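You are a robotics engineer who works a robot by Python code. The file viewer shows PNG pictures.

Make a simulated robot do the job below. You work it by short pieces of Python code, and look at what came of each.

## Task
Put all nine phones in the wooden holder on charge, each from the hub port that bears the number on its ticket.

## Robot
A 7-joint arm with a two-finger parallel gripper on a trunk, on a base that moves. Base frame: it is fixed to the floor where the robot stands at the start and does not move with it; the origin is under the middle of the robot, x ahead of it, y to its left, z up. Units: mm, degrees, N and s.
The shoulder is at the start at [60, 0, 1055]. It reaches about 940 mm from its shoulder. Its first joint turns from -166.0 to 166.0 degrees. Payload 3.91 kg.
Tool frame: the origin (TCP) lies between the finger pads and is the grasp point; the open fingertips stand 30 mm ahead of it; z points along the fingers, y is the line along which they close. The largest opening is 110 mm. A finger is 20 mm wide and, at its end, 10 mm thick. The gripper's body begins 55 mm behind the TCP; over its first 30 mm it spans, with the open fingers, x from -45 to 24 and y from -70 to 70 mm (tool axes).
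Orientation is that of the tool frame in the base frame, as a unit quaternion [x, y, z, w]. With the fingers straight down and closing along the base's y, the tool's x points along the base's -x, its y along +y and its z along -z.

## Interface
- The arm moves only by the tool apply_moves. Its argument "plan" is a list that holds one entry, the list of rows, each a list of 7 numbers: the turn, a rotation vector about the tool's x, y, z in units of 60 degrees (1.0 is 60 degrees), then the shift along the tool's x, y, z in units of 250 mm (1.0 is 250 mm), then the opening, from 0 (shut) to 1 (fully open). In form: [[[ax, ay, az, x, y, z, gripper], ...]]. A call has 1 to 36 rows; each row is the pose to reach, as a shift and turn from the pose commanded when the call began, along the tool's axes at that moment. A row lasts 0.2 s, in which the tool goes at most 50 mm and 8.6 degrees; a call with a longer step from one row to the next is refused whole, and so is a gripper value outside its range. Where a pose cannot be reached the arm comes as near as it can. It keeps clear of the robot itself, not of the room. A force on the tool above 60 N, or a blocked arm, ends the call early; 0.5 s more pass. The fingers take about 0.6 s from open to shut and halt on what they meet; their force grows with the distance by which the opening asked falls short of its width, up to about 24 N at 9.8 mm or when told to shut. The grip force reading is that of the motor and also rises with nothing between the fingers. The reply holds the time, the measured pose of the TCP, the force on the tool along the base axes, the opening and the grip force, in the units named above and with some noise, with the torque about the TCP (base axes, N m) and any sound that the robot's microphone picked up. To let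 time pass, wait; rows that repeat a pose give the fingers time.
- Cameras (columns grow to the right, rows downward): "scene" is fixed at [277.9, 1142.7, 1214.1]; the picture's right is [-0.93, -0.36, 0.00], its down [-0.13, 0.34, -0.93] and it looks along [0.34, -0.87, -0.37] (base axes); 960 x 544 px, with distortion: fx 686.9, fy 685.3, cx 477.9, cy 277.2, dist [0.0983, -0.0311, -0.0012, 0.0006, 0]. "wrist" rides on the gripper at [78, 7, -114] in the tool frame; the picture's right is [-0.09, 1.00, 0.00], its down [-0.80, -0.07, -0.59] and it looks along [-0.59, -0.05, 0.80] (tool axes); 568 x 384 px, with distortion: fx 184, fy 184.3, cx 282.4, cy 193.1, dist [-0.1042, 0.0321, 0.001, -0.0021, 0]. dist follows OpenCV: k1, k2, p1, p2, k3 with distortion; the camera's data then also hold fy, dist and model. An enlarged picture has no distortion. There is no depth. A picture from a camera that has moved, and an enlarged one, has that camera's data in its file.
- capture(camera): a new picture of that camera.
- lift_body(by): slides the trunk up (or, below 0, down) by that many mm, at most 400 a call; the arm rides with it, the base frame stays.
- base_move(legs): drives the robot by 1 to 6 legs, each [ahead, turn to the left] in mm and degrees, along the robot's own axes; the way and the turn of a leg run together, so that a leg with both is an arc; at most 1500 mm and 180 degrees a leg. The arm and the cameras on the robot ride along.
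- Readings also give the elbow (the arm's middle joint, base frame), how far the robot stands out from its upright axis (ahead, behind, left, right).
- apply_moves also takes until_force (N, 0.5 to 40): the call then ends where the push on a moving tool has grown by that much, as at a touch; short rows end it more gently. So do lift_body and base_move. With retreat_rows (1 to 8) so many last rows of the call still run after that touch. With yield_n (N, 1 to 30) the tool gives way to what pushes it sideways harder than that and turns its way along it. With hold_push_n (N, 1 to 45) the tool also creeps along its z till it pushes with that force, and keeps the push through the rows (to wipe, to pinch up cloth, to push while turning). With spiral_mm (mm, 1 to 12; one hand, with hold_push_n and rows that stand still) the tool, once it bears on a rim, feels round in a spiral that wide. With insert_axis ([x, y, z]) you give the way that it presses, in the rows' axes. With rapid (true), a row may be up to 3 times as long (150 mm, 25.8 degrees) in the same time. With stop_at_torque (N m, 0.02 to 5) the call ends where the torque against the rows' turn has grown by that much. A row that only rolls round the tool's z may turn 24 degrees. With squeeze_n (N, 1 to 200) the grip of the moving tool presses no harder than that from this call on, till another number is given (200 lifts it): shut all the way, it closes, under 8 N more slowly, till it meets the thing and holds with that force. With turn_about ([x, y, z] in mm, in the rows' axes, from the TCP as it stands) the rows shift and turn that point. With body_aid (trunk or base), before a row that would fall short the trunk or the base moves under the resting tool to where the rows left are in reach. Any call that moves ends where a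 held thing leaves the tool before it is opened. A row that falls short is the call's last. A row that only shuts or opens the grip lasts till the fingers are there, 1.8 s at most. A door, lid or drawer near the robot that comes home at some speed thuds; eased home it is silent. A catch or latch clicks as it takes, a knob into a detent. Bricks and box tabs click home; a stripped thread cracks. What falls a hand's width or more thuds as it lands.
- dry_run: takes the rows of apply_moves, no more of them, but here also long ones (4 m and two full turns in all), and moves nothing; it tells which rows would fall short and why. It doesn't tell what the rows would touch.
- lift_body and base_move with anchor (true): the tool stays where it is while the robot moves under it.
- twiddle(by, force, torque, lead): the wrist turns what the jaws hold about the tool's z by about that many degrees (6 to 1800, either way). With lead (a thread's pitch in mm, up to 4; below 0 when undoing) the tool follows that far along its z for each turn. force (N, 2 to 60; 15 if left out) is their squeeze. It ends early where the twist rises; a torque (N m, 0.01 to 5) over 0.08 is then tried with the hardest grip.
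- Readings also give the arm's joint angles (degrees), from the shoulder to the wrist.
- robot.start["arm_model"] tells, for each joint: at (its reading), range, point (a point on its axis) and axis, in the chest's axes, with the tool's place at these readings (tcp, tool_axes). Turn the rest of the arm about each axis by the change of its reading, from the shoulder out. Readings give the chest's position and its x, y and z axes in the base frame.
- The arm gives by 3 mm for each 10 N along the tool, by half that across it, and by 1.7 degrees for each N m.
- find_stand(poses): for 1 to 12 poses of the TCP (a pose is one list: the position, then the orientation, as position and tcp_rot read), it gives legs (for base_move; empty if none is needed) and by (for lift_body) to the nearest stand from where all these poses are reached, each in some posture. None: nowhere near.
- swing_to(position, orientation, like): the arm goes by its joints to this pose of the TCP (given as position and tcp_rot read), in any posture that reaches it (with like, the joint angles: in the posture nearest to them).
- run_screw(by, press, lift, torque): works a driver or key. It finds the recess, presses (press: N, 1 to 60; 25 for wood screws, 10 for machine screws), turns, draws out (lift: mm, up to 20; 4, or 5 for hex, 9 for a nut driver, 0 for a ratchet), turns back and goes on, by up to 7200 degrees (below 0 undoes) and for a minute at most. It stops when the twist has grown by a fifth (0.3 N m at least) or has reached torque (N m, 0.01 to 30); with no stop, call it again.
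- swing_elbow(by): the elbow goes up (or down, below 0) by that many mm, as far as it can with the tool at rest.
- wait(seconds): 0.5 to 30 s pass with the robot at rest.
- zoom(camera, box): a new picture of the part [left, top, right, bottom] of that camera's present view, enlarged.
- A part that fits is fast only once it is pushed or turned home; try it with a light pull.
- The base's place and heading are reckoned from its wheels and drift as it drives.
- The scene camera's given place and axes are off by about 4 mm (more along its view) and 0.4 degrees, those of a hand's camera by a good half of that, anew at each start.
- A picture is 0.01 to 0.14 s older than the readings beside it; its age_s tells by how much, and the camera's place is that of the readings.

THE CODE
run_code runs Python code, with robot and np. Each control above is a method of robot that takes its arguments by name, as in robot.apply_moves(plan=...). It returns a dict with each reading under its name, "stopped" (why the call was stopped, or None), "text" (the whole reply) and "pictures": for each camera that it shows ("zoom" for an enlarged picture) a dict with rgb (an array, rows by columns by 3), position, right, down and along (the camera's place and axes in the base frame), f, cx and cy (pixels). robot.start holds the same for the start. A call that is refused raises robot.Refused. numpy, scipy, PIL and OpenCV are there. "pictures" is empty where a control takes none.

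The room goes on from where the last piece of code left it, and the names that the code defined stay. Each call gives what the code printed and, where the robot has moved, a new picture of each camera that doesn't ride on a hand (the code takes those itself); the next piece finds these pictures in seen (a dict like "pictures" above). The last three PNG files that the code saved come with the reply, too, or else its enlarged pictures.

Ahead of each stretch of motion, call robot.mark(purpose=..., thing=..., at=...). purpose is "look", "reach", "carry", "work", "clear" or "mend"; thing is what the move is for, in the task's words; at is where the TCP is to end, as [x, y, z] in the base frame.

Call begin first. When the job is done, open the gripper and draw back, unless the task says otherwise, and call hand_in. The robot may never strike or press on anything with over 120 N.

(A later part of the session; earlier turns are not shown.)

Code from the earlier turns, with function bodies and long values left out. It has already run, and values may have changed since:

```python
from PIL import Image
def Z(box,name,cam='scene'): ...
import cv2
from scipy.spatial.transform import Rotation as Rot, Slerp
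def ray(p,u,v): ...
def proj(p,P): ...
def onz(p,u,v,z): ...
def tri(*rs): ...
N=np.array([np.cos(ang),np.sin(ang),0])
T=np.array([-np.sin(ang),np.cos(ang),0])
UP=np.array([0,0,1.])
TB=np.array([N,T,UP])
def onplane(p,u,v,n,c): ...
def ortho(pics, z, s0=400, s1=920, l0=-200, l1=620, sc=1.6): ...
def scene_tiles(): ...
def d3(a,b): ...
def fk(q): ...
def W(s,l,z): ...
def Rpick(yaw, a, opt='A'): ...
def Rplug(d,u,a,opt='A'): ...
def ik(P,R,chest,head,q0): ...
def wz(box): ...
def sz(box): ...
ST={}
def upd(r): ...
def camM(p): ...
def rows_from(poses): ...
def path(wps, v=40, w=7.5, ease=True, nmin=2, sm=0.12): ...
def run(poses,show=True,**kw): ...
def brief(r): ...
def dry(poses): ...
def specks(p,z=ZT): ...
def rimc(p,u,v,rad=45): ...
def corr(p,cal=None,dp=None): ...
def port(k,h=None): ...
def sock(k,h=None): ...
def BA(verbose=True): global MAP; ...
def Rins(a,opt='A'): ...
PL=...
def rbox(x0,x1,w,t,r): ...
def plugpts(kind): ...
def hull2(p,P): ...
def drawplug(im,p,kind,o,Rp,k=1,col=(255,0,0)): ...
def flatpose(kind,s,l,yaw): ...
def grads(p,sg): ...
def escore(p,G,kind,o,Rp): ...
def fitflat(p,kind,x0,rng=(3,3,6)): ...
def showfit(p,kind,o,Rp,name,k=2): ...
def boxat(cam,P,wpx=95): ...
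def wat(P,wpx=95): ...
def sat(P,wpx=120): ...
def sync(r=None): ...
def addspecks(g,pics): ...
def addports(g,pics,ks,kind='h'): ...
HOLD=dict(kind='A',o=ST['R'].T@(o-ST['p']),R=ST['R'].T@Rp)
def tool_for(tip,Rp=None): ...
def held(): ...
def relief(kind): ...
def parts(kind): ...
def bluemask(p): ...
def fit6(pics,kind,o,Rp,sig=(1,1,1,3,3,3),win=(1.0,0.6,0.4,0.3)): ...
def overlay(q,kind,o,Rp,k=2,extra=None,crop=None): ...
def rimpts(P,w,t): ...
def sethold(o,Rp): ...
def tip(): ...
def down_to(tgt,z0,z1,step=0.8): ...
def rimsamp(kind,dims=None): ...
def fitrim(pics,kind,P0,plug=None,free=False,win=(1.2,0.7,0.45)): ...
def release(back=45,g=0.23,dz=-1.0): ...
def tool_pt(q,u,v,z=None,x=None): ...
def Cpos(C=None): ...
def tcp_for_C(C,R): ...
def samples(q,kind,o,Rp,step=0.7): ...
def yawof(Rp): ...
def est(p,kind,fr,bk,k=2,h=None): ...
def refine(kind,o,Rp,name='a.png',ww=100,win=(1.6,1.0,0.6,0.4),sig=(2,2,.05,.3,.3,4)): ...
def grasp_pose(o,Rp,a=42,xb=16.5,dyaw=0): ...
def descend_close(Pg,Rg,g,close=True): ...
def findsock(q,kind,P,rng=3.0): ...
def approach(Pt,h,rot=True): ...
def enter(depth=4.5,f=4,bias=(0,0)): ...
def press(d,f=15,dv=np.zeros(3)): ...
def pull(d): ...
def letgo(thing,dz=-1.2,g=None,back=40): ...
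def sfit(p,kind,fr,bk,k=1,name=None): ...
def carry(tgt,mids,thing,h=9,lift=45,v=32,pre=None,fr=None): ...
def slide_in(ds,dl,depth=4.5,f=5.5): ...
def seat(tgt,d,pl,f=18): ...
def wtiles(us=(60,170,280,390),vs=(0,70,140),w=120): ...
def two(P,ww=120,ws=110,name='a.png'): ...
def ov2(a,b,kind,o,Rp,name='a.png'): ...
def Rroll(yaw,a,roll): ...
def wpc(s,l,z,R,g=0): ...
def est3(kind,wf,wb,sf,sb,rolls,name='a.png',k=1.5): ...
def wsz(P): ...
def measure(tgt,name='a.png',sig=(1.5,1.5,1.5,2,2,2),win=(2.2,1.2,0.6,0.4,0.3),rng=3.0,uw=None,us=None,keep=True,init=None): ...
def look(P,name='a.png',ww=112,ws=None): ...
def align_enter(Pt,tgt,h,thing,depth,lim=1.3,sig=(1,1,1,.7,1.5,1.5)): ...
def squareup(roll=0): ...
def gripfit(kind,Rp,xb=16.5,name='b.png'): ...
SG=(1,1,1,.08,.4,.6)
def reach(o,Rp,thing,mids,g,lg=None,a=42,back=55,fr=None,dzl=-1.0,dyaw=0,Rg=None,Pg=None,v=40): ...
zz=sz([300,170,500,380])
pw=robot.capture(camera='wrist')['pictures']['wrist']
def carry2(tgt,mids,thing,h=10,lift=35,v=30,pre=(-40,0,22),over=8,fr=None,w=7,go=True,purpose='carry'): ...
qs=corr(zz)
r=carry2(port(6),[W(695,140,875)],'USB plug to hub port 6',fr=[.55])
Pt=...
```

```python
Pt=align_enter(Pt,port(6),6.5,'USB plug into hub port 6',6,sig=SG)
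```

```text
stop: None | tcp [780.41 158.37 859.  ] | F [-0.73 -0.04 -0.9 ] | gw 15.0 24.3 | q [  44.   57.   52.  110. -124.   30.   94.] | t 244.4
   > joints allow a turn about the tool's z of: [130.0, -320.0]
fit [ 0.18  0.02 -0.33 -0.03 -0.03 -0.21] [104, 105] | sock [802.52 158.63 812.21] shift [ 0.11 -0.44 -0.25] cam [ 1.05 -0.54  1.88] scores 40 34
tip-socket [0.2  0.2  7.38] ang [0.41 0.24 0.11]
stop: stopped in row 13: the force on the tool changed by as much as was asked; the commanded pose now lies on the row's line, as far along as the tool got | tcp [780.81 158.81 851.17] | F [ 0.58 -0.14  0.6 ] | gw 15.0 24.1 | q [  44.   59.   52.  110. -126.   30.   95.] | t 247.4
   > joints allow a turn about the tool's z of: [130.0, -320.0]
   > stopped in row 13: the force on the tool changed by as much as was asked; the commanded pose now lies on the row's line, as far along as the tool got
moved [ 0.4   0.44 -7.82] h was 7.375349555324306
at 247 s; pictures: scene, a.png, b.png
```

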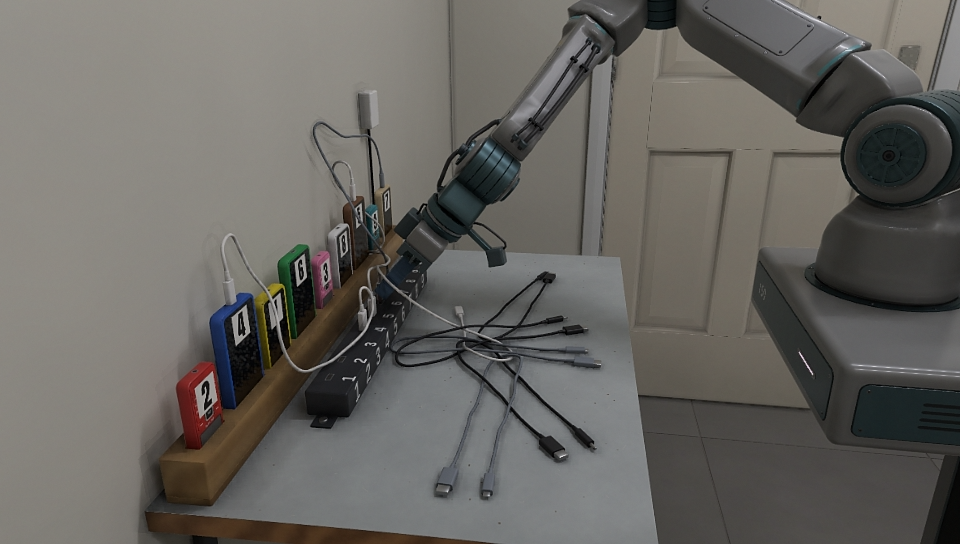

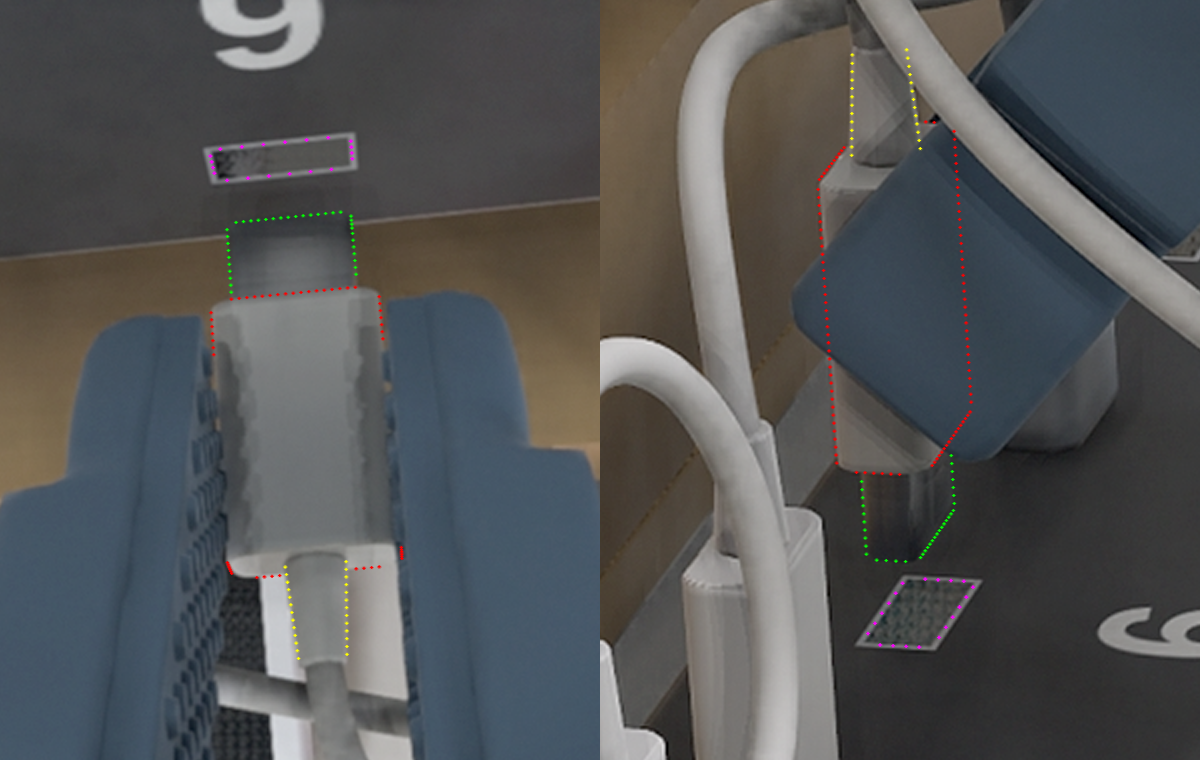

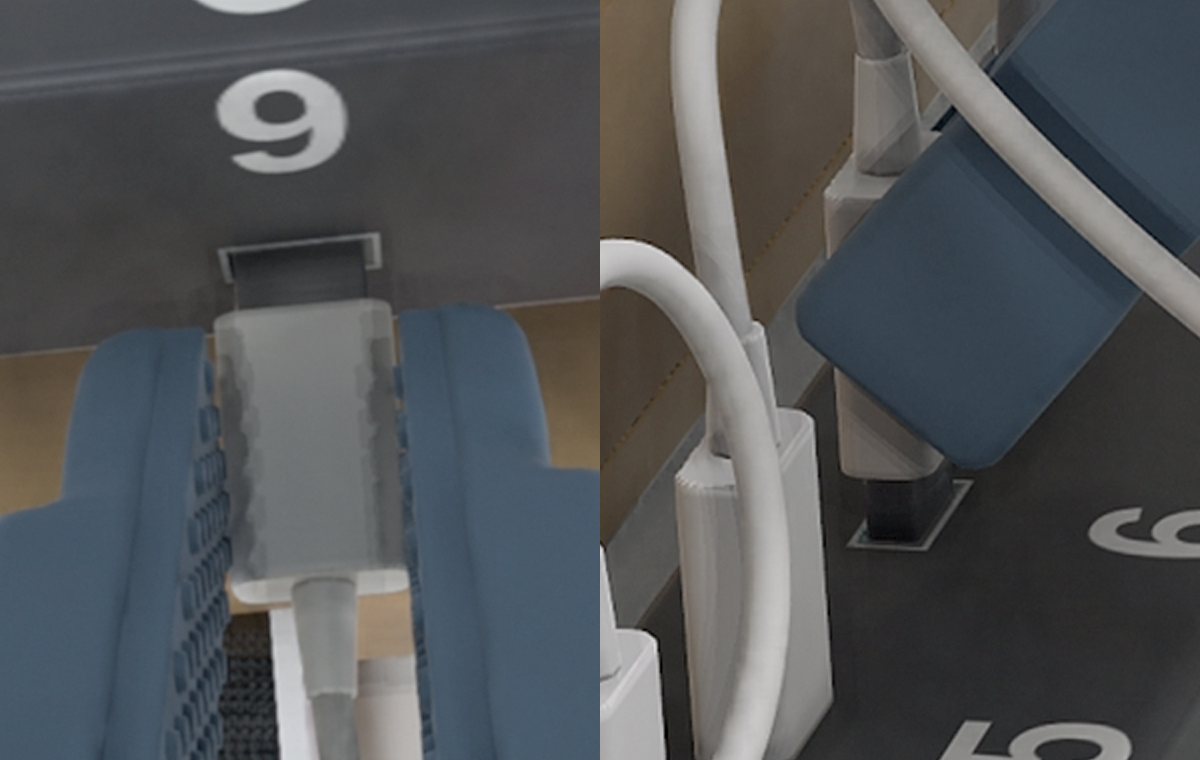

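```python
r=seat(port(6),11.5,6.0)
def sview(box,name='a.png',k=1.5):
    z=sz(box); Image.fromarray(cv2.resize(np.clip(255*(z['rgb']/255.)**0.8,0,255).astype(np.uint8),None,fx=k,fy=k,interpolation=cv2.INTER_CUBIC)).save(name); return z
z1=sview([380,255,640,402])
zk3=sat(W(700,115,785),90); Image.fromarray(zk3['rgb']).save('c.png')
```

```text
stop: None | tcp [780.74 159.25 846.54] | F [-2.13 -2.07  9.  ] | gw 15.0 24.1 | q [  44.   60.   52.  110. -128.   32.   96.] | t 249.8
   > joints allow a turn about the tool's z of: [130.0, -320.0]
   > heard: snap
moved [-0.07  0.44 -4.64]
stop: None | tcp [781.36 159.53 845.33] | F [-1.06 -1.91 -0.9 ] | gw 15.0 23.9 | q [  44.   59.   52.  109. -126.   31.   95.] | t 250.9
   > mean force: [-1.34, -2.36, -0.99]
   > joints allow a turn about the tool's z of: [130.0, -320.0]
moved [ 0.62  0.29 -1.21]
at 251 s; pictures: scene, b.png, a.png, c.png
```

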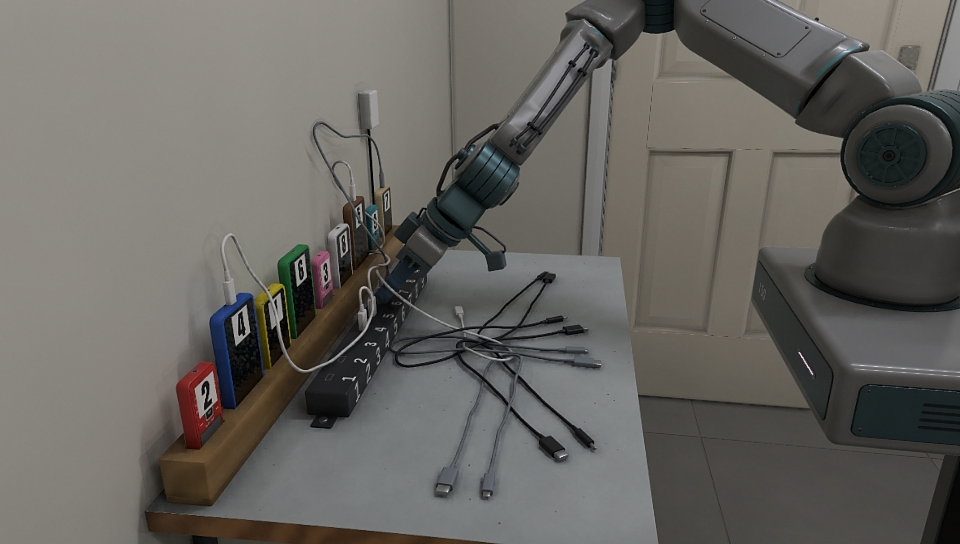

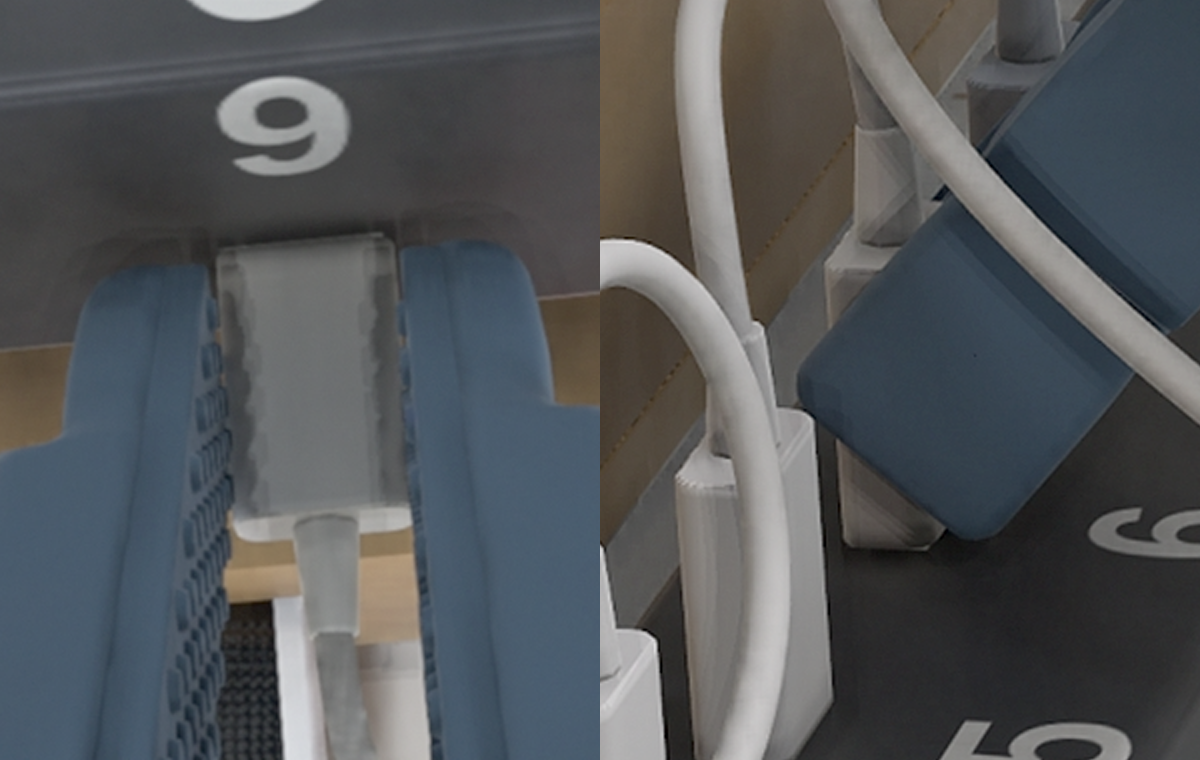

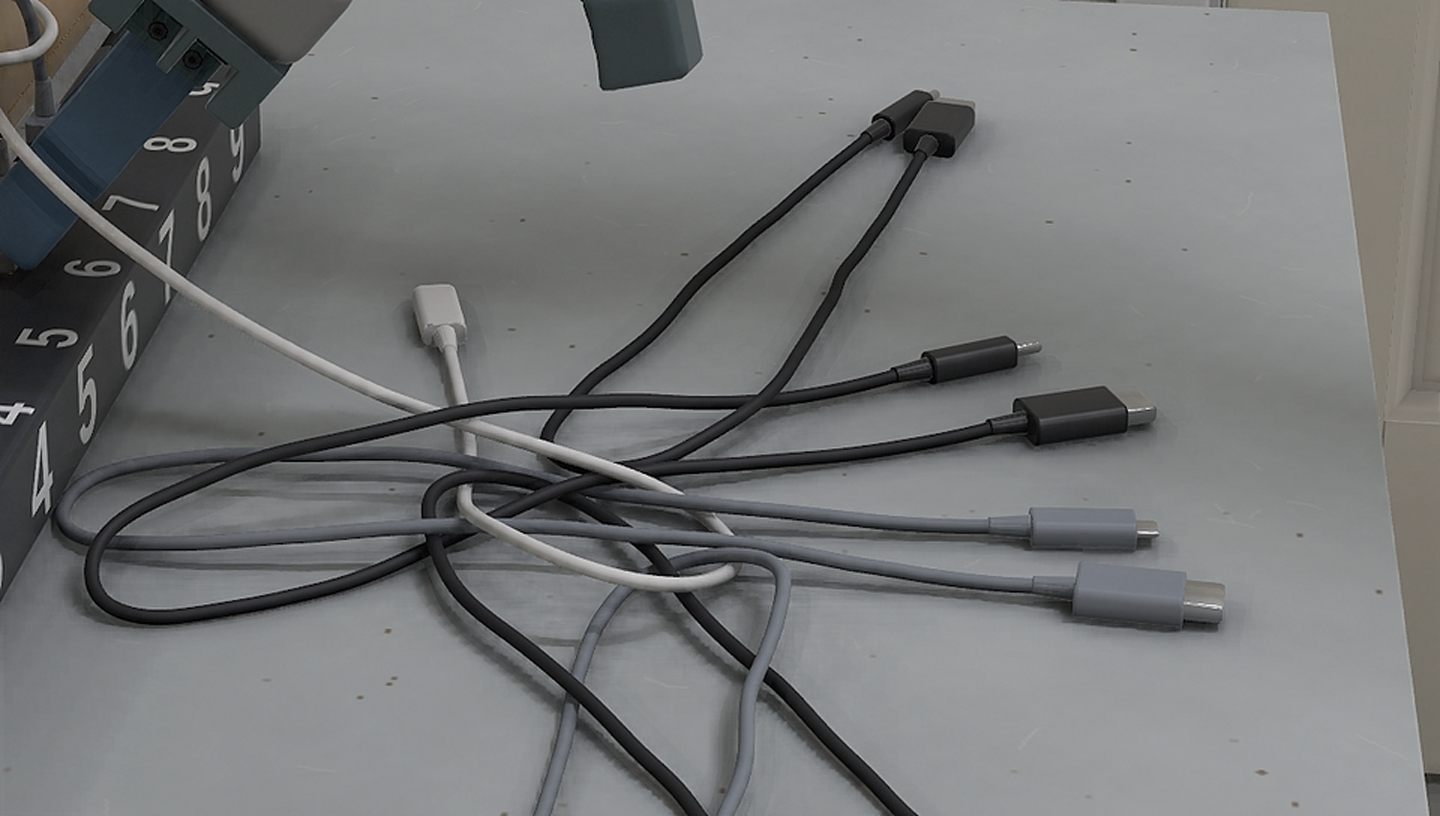

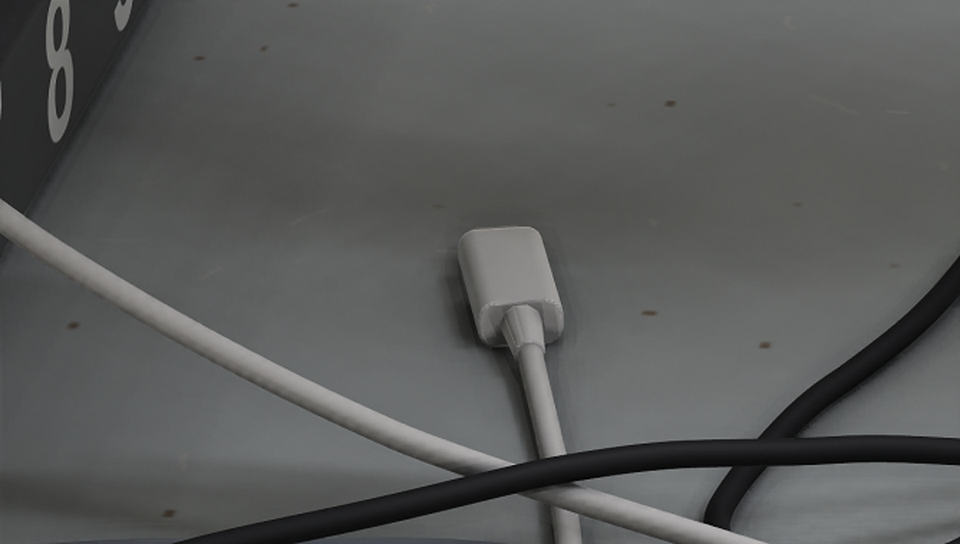

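```python
o,Rp=sfit(zk3,'W',(499,229),(520,300),name='c.png')
r=reach(o,Rp,'small plug of the third white cable',[W(705,140,915)],.22,lg='USB plug in hub port 6',fr=[.45],back=45,dzl=-.5)
if r: o,Rp=refine('W',o,Rp,win=(2.5,1.6,1,.6,.4),sig=(2,2,.02,.2,.05,4))
```

```text
W [698.85 104.21 783.3 ] -73.9 [-0.84 -0.04 -0.   -0.02  0.28 -0.3 ] [121]
21 every row is in reach
stop: None | tcp [690.09 133.02 830.14] | F [ 0.24  0.15 -0.8 ] | gw 24.0 0.0 | q [ 16.  55.  32. 108. -93.  71. -28.] | t 256.2
   > joints allow a turn about the tool's z of: [200.0, -140.0]
plug [697.81 102.59 783.3 ] -73.7 corr [ 1.27 -1.44  0.   -0.1   0.    0.2 ] [130]
at 256 s; pictures: scene, c.png, a.png
```

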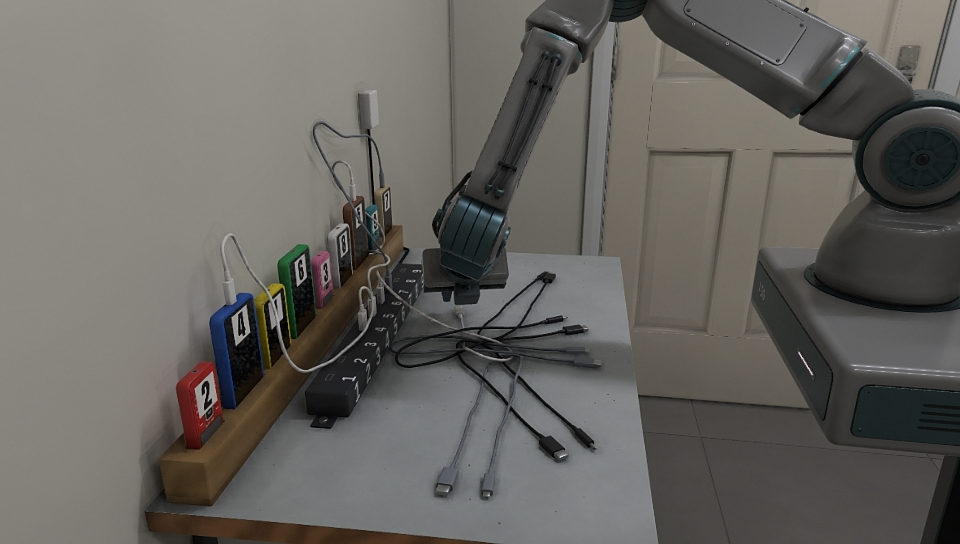

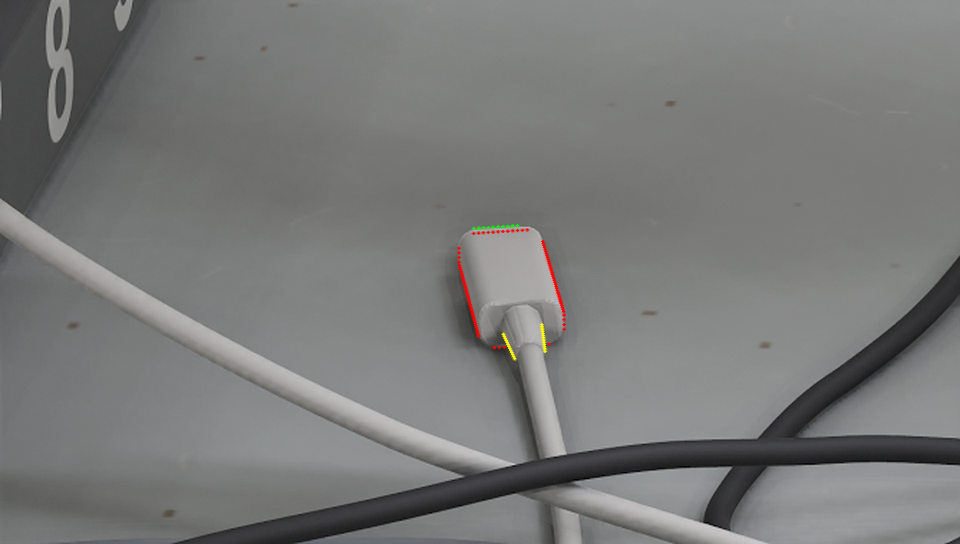

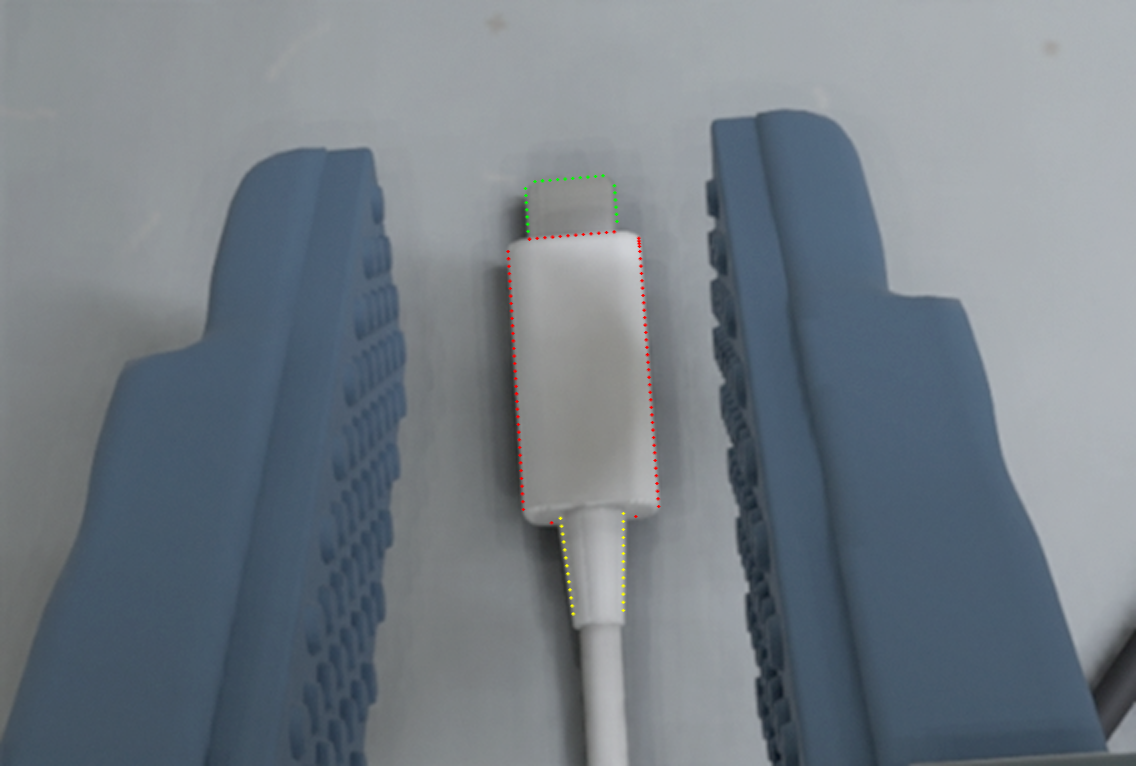

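```python
Pg,Rg=grasp_pose(o,Rp); ok=descend_close(Pg,Rg,.21)
if ok:
    gripfit('W',Rp)
    ps=carry2(sock(6),[W(715,165,900),W(770,235,965)],'x',go=False,fr=[.45,.9],h=10,lift=40,pre=(-32,-8,18))
```

```text
stop: stopped in row 9: the force on the tool changed by as much as was asked; the commanded pose now lies on the row's line, as far along as the tool got | tcp [690.97 134.48 807.52] | F [ 0.16 -0.65  0.7 ] | gw 23.8 0.0 | q [ 15.  58.  32. 106. -94.  72. -27.] | t 258.5
   > joints allow a turn about the tool's z of: [200.0, -140.0]
   > stopped in row 9: the force on the tool changed by as much as was asked; the commanded pose now lies on the row's line, as far along as the tool got
C [694.44 119.18 780.05]
stop: None | tcp [691.01 134.66 807.52] | F [-0.71 -0.86  0.9 ] | gw 11.0 24.4 | q [ 15.  58.  32. 106. -94.  72. -27.] | t 259.2
   > mean force: [-0.3, -0.14, 0.71]
   > joints allow a turn about the tool's z of: [200.0, -140.0]
grip corr [0.45 0.51 0.   0.   0.   0.6 ] [71]
[ 4.11  0.39 40.12]
25 every row is in reach
tcp [691. 135. 819.] tip [701.  97. 795.] z [ 0.21 -0.72 -0.67] dir [ 0.29 -0.96 -0.  ] cam [675. 164. 953.]
tcp [692. 135. 838.] tip [702.  98. 814.] z [ 0.2  -0.71 -0.68] dir [ 0.27 -0.96 -0.01] cam [675. 163. 973.]
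tcp [693. 138. 852.] tip [703. 101. 827.] z [ 0.19 -0.68 -0.7 ] dir [ 0.22 -0.97 -0.05] cam [673. 160. 987.]
tcp [696. 141. 859.] tip [704. 106. 831.] z [ 0.18 -0.65 -0.74] dir [ 0.16 -0.98 -0.11] cam [670. 155. 994.]
tcp [699. 145. 865.] tip [706. 111. 835.] z [ 0.18 -0.6  -0.78] dir [ 0.09 -0.98 -0.18] cam [666. 151. 999.]
tcp [702. 148. 871.] tip [708. 116. 839.] z [ 0.18 -0.56 -0.81] dir [ 0.03 -0.97 -0.24] cam [ 661.  148. 1003.]
tcp [704. 152. 877.] tip [710. 122. 843.] z [ 0.19 -0.51 -0.84] dir [-0.02 -0.95 -0.31] cam [ 657.  145. 1007.]
tcp [707. 155. 883.] tip [713. 127. 847.] z [ 0.2  -0.46 -0.86] dir [-0.07 -0.92 -0.38] cam [ 652.  143. 1009.]
tcp [710. 159. 889.] tip [716. 133. 852.] z [ 0.21 -0.41 -0.88] dir [-0.12 -0.88 -0.46] cam [ 647.  141. 1011.]
tcp [713. 162. 895.] tip [719. 139. 856.] z [ 0.23 -0.37 -0.9 ] dir [-0.15 -0.84 -0.53] cam [ 641.  141. 1012.]
tcp [717. 167. 902.] tip [723. 147. 862.] z [ 0.26 -0.32 -0.91] dir [-0.18 -0.78 -0.6 ] cam [ 638.  144. 1012.]
tcp [722. 174. 909.] tip [730. 156. 868.] z [ 0.29 -0.27 -0.92] dir [-0.2  -0.72 -0.66] cam [ 635.  149. 1013.]
tcp [729. 182. 916.] tip [737. 167. 874.] z [ 0.32 -0.23 -0.92] dir [-0.21 -0.66 -0.72] cam [ 634.  156. 1014.]
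tcp [735. 191. 924.] tip [745. 177. 881.] z [ 0.36 -0.18 -0.92] dir [-0.22 -0.59 -0.78] cam [ 633.  165. 1014.]
tcp [741. 199. 931.] tip [752. 187. 888.] z [ 0.39 -0.14 -0.91] dir [-0.22 -0.51 -0.83] cam [ 633.  174. 1014.]
tcp [748. 207. 939.] tip [760. 198. 896.] z [ 0.43 -0.11 -0.89] dir [-0.2  -0.43 -0.88] cam [ 633.  185. 1013.]
tcp [754. 215. 946.] tip [768. 208. 903.] z [ 0.48 -0.08 -0.88] dir [-0.18 -0.35 -0.92] cam [ 634.  196. 1013.]
tcp [760. 223. 954.] tip [777. 218. 911.] z [ 0.52 -0.05 -0.85] dir [-0.15 -0.27 -0.95] cam [ 636.  208. 1012.]
tcp [768. 232. 962.] tip [786. 229. 920.] z [ 0.56 -0.03 -0.83] dir [-0.12 -0.19 -0.97] cam [ 640.  223. 1013.]
tcp [781. 244. 972.] tip [801. 242. 932.] z [ 0.6  -0.01 -0.8 ] dir [-0.08 -0.12 -0.99] cam [ 650.  240. 1016.]
tcp [799. 259. 985.] tip [821. 258. 945.] z [ 0.64 -0.   -0.77] dir [-0.04 -0.06 -1.  ] cam [ 666.  261. 1023.]
tcp [820. 272. 991.] tip [844. 272. 952.] z [ 0.66  0.   -0.75] dir [-0.01 -0.02 -1.  ] cam [ 686.  278. 1025.]
tcp [840. 279. 987.] tip [864. 280. 949.] z [ 0.67  0.   -0.74] dir [ 0.  0. -1.] cam [ 706.  287. 1020.]
tcp [845. 281. 983.] tip [869. 281. 944.] z [ 0.67  0.   -0.74] dir [-0.  0. -1.] cam [ 711.  288. 1015.]
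tcp [848. 281. 980.] tip [872. 282. 941.] z [ 0.67  0.   -0.74] dir [ 0.  0. -1.] cam [ 714.  289. 1013.]
at 259 s; pictures: scene, b.png
```

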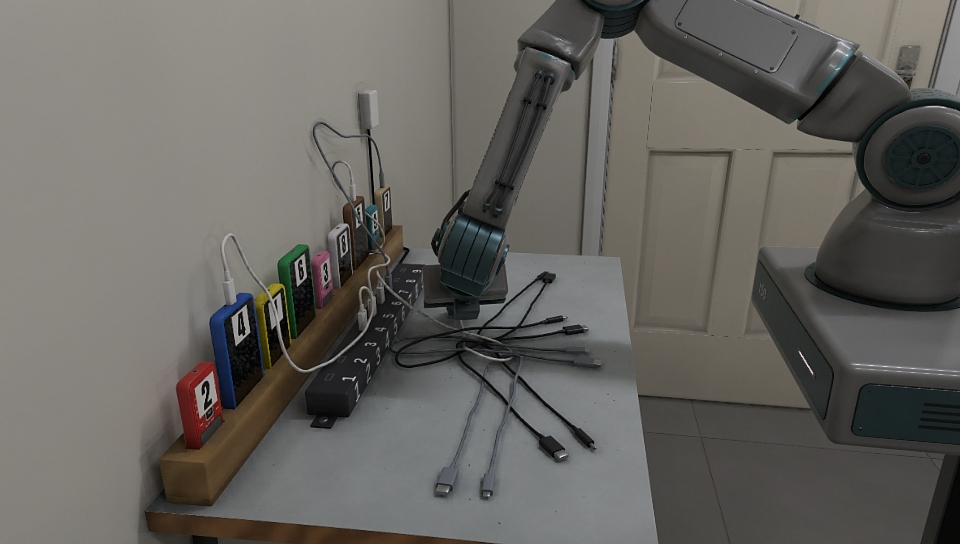

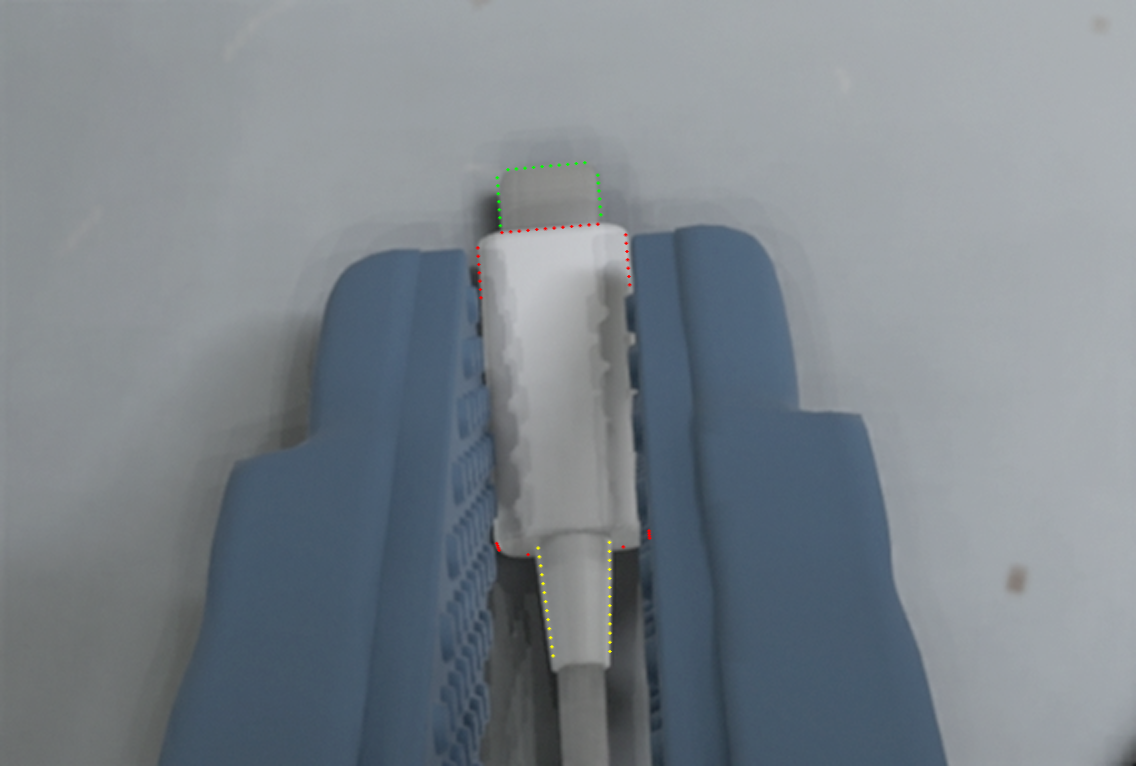

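```python
robot.mark(purpose='carry',thing='small plug to phone 6',at=tool_for(sock(6))[0].tolist())
r=run(ps[:17]); rest=ps[17:]
z1=sview([340,220,640,390])
```

```text
stop: None | tcp [753.38 214.8  946.29] | F [-0.07 -0.29 -0.9 ] | gw 11.0 23.5 | q [ 33.  41.  49. 108. -76.  34.  38.] | t 263.1
   > joints allow a turn about the tool's z of: [250.0, -210.0]
at 263 s; pictures: scene, a.png
```

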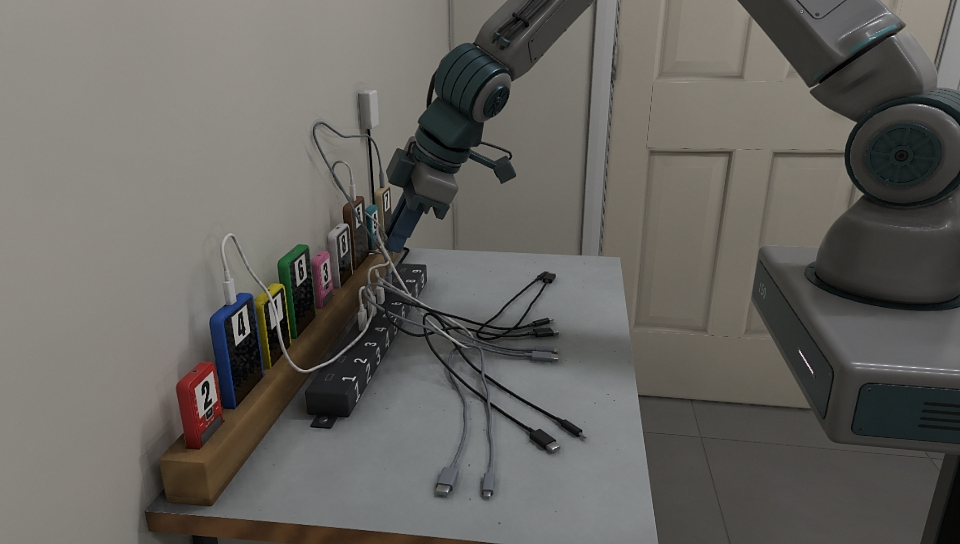

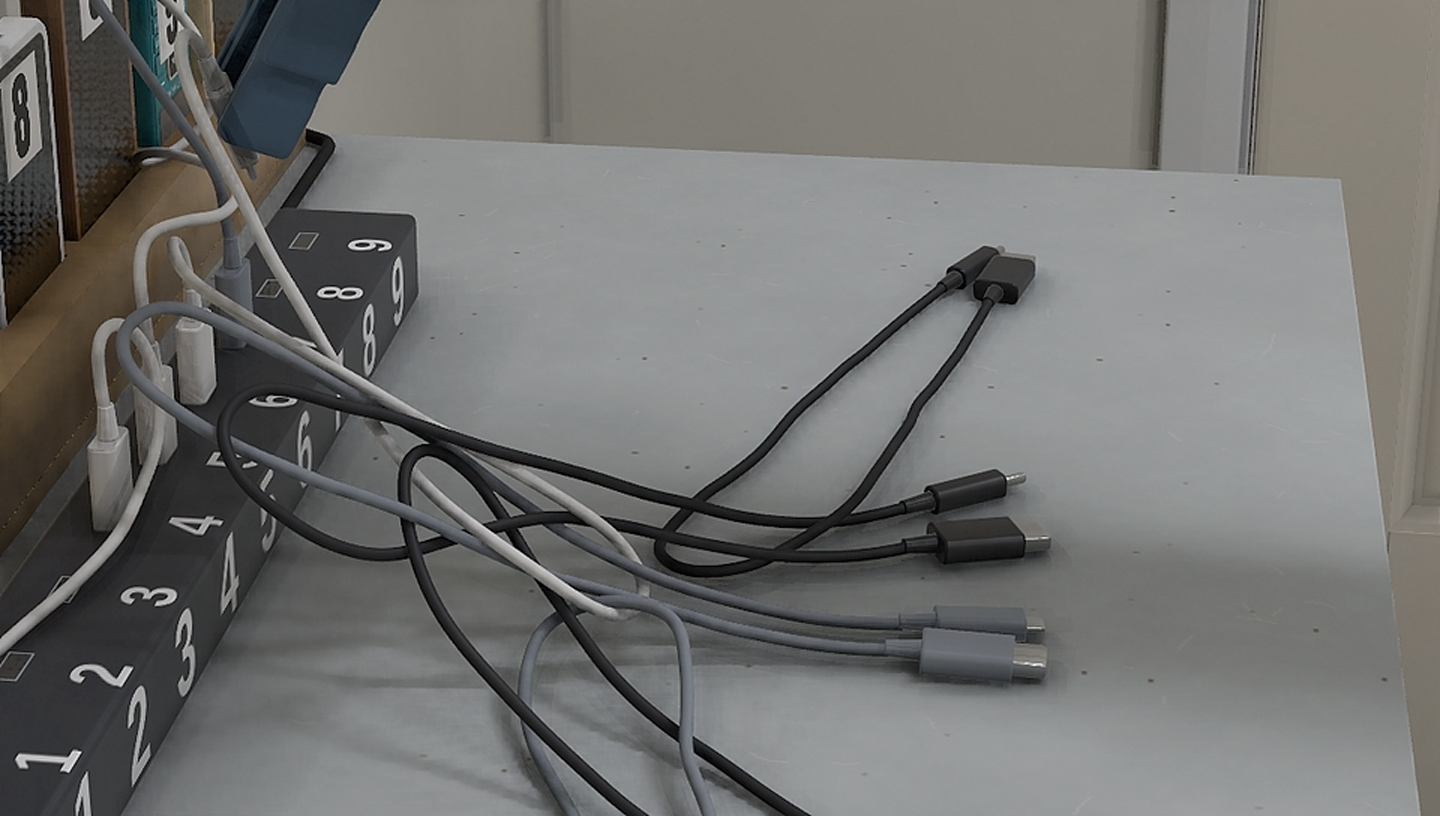

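```python
Pi,Ri=tool_for(sock(6)+10*UP)
ps2=path([(rest[1][0],rest[1][1],0),(rest[3][0],rest[3][1],0),(rest[4][0],rest[4][1],0),(rest[5][0],Ri,0),(Pi,Ri,0)],v=20,w=6)
r=run(ps2)
z1=sview([300,200,640,520],'c.png')
Pt=measure(sock(6),sig=(1.5,1.5,1.5,.08,1.5,1))
```

```text
stop: None | tcp [848.08 281.13 978.76] | F [-0.78  0.18 -1.  ] | gw 11.0 24.6 | q [ 21.  45.  43.  94. -88.  30.  76.] | t 266.2
   > joints allow a turn about the tool's z of: [220.0, -240.0]
fit [-0.06  0.26  0.61 -0.01 -0.63 -0.23] [77, 80] | sock [872.17 280.77 930.57] shift [ 0.52 -1.11 -0.49] cam [ 0.37 -0.1   0.71] scores 30 28
tip-socket [-0.65  0.15 10.05] ang [-0.13  0.59 -0.36]
at 267 s; pictures: scene, c.png, a.png
```

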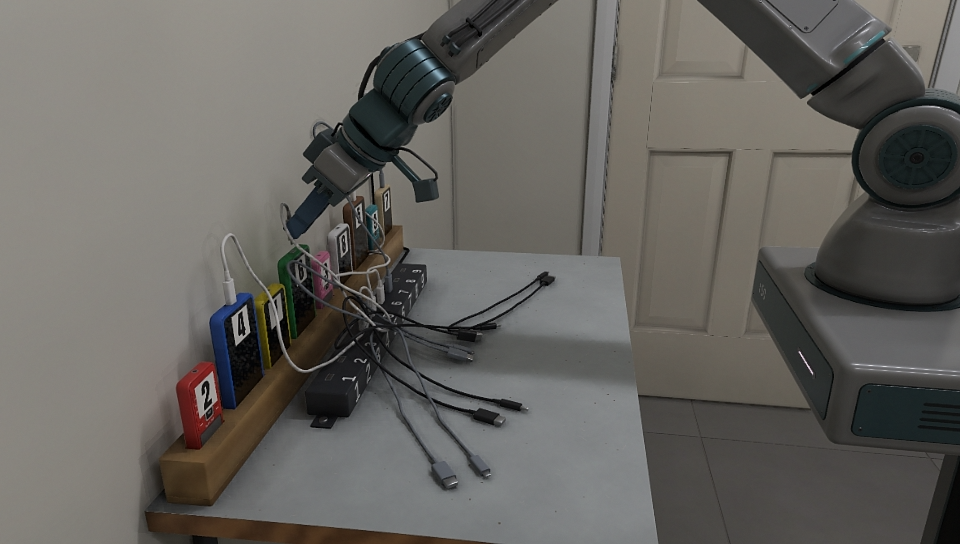

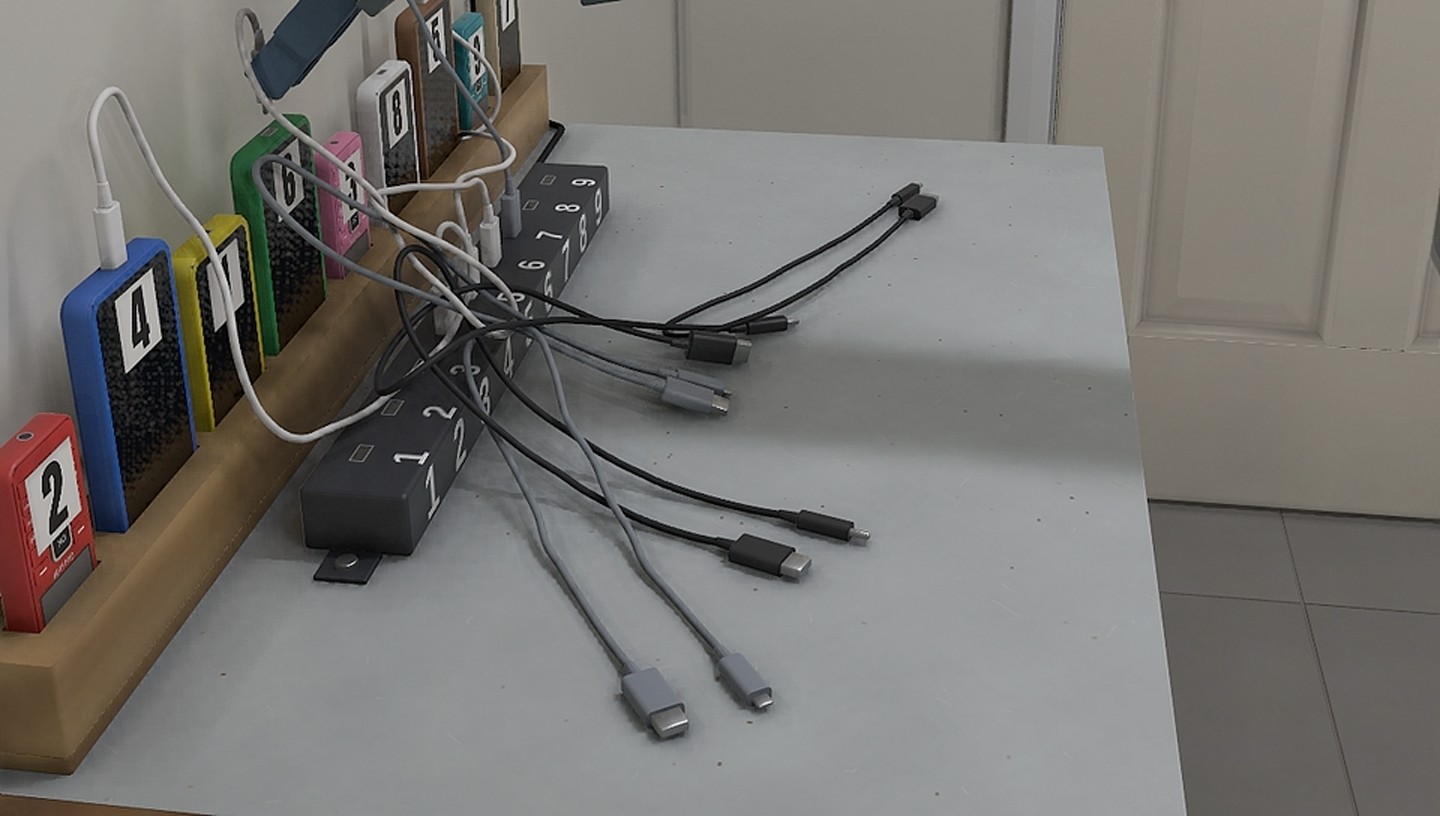

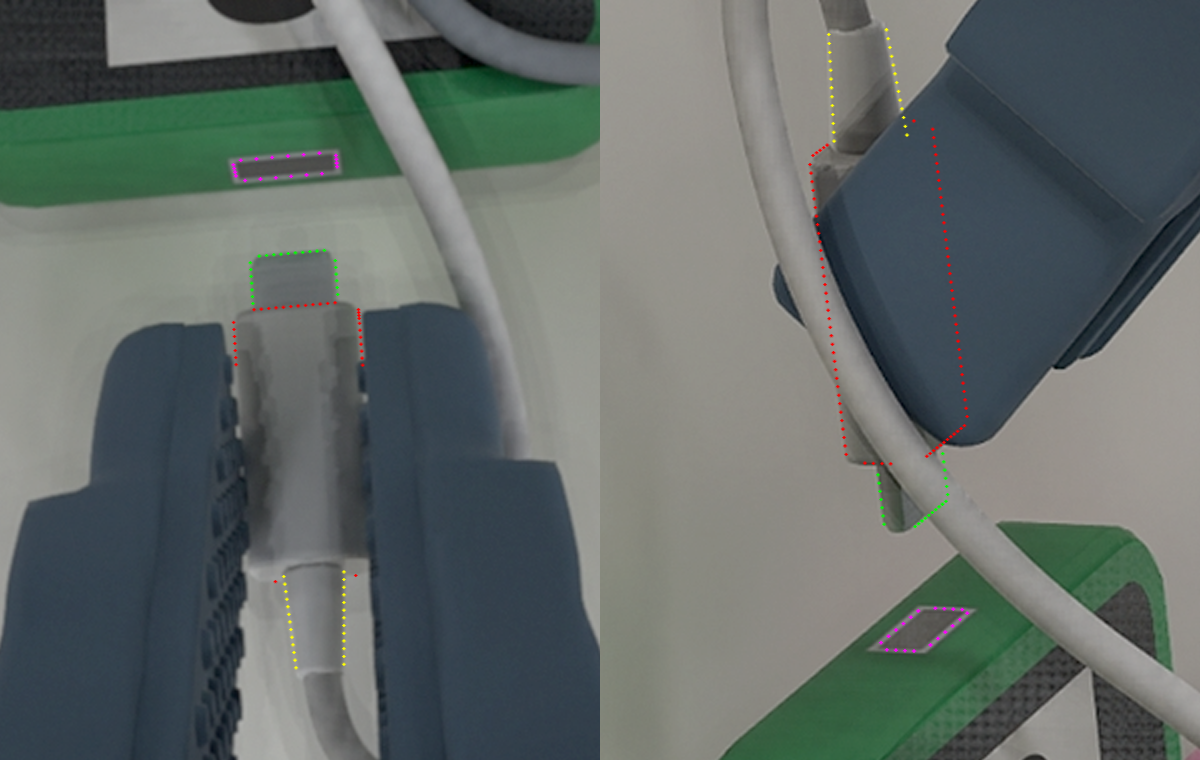

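```python
Pt=align_enter(Pt,sock(6),5,'small plug into phone 6',5,sig=SG)
```

```text
stop: None | tcp [848.62 280.7  973.56] | F [-0.65 -0.57 -0.4 ] | gw 11.0 24.1 | q [ 21.  45.  43.  95. -90.  28.  78.] | t 267.7
   > joints allow a turn about the tool's z of: [90.0, -250.0]
fit [-0.6  -0.45  0.9  -0.01 -0.02 -0.14] [76, 80] | sock [871.99 281.18 930.72] shift [ 0.33 -0.7  -0.34] cam [ 0.61 -0.2   1.25] scores 25 26
tip-socket [-0.35  0.23  6.01] ang [0.5  0.24 0.21]
stop: stopped in row 11: the force on the tool changed by as much as was asked; the commanded pose now lies on the row's line, as far along as the tool got | tcp [848.45 279.58 968.27] | F [-0.9   0.11  0.4 ] | gw 11.0 23.4 | q [ 20.  46.  42.  95. -92.  28.  80.] | t 271.9
   > joints allow a turn about the tool's z of: [90.0, -250.0]
   > stopped in row 11: the force on the tool changed by as much as was asked; the commanded pose now lies on the row's line, as far along as the tool got
moved [-0.16 -1.11 -5.29] h was 6.008472094895751
at 272 s; pictures: scene, a.png, b.png
```

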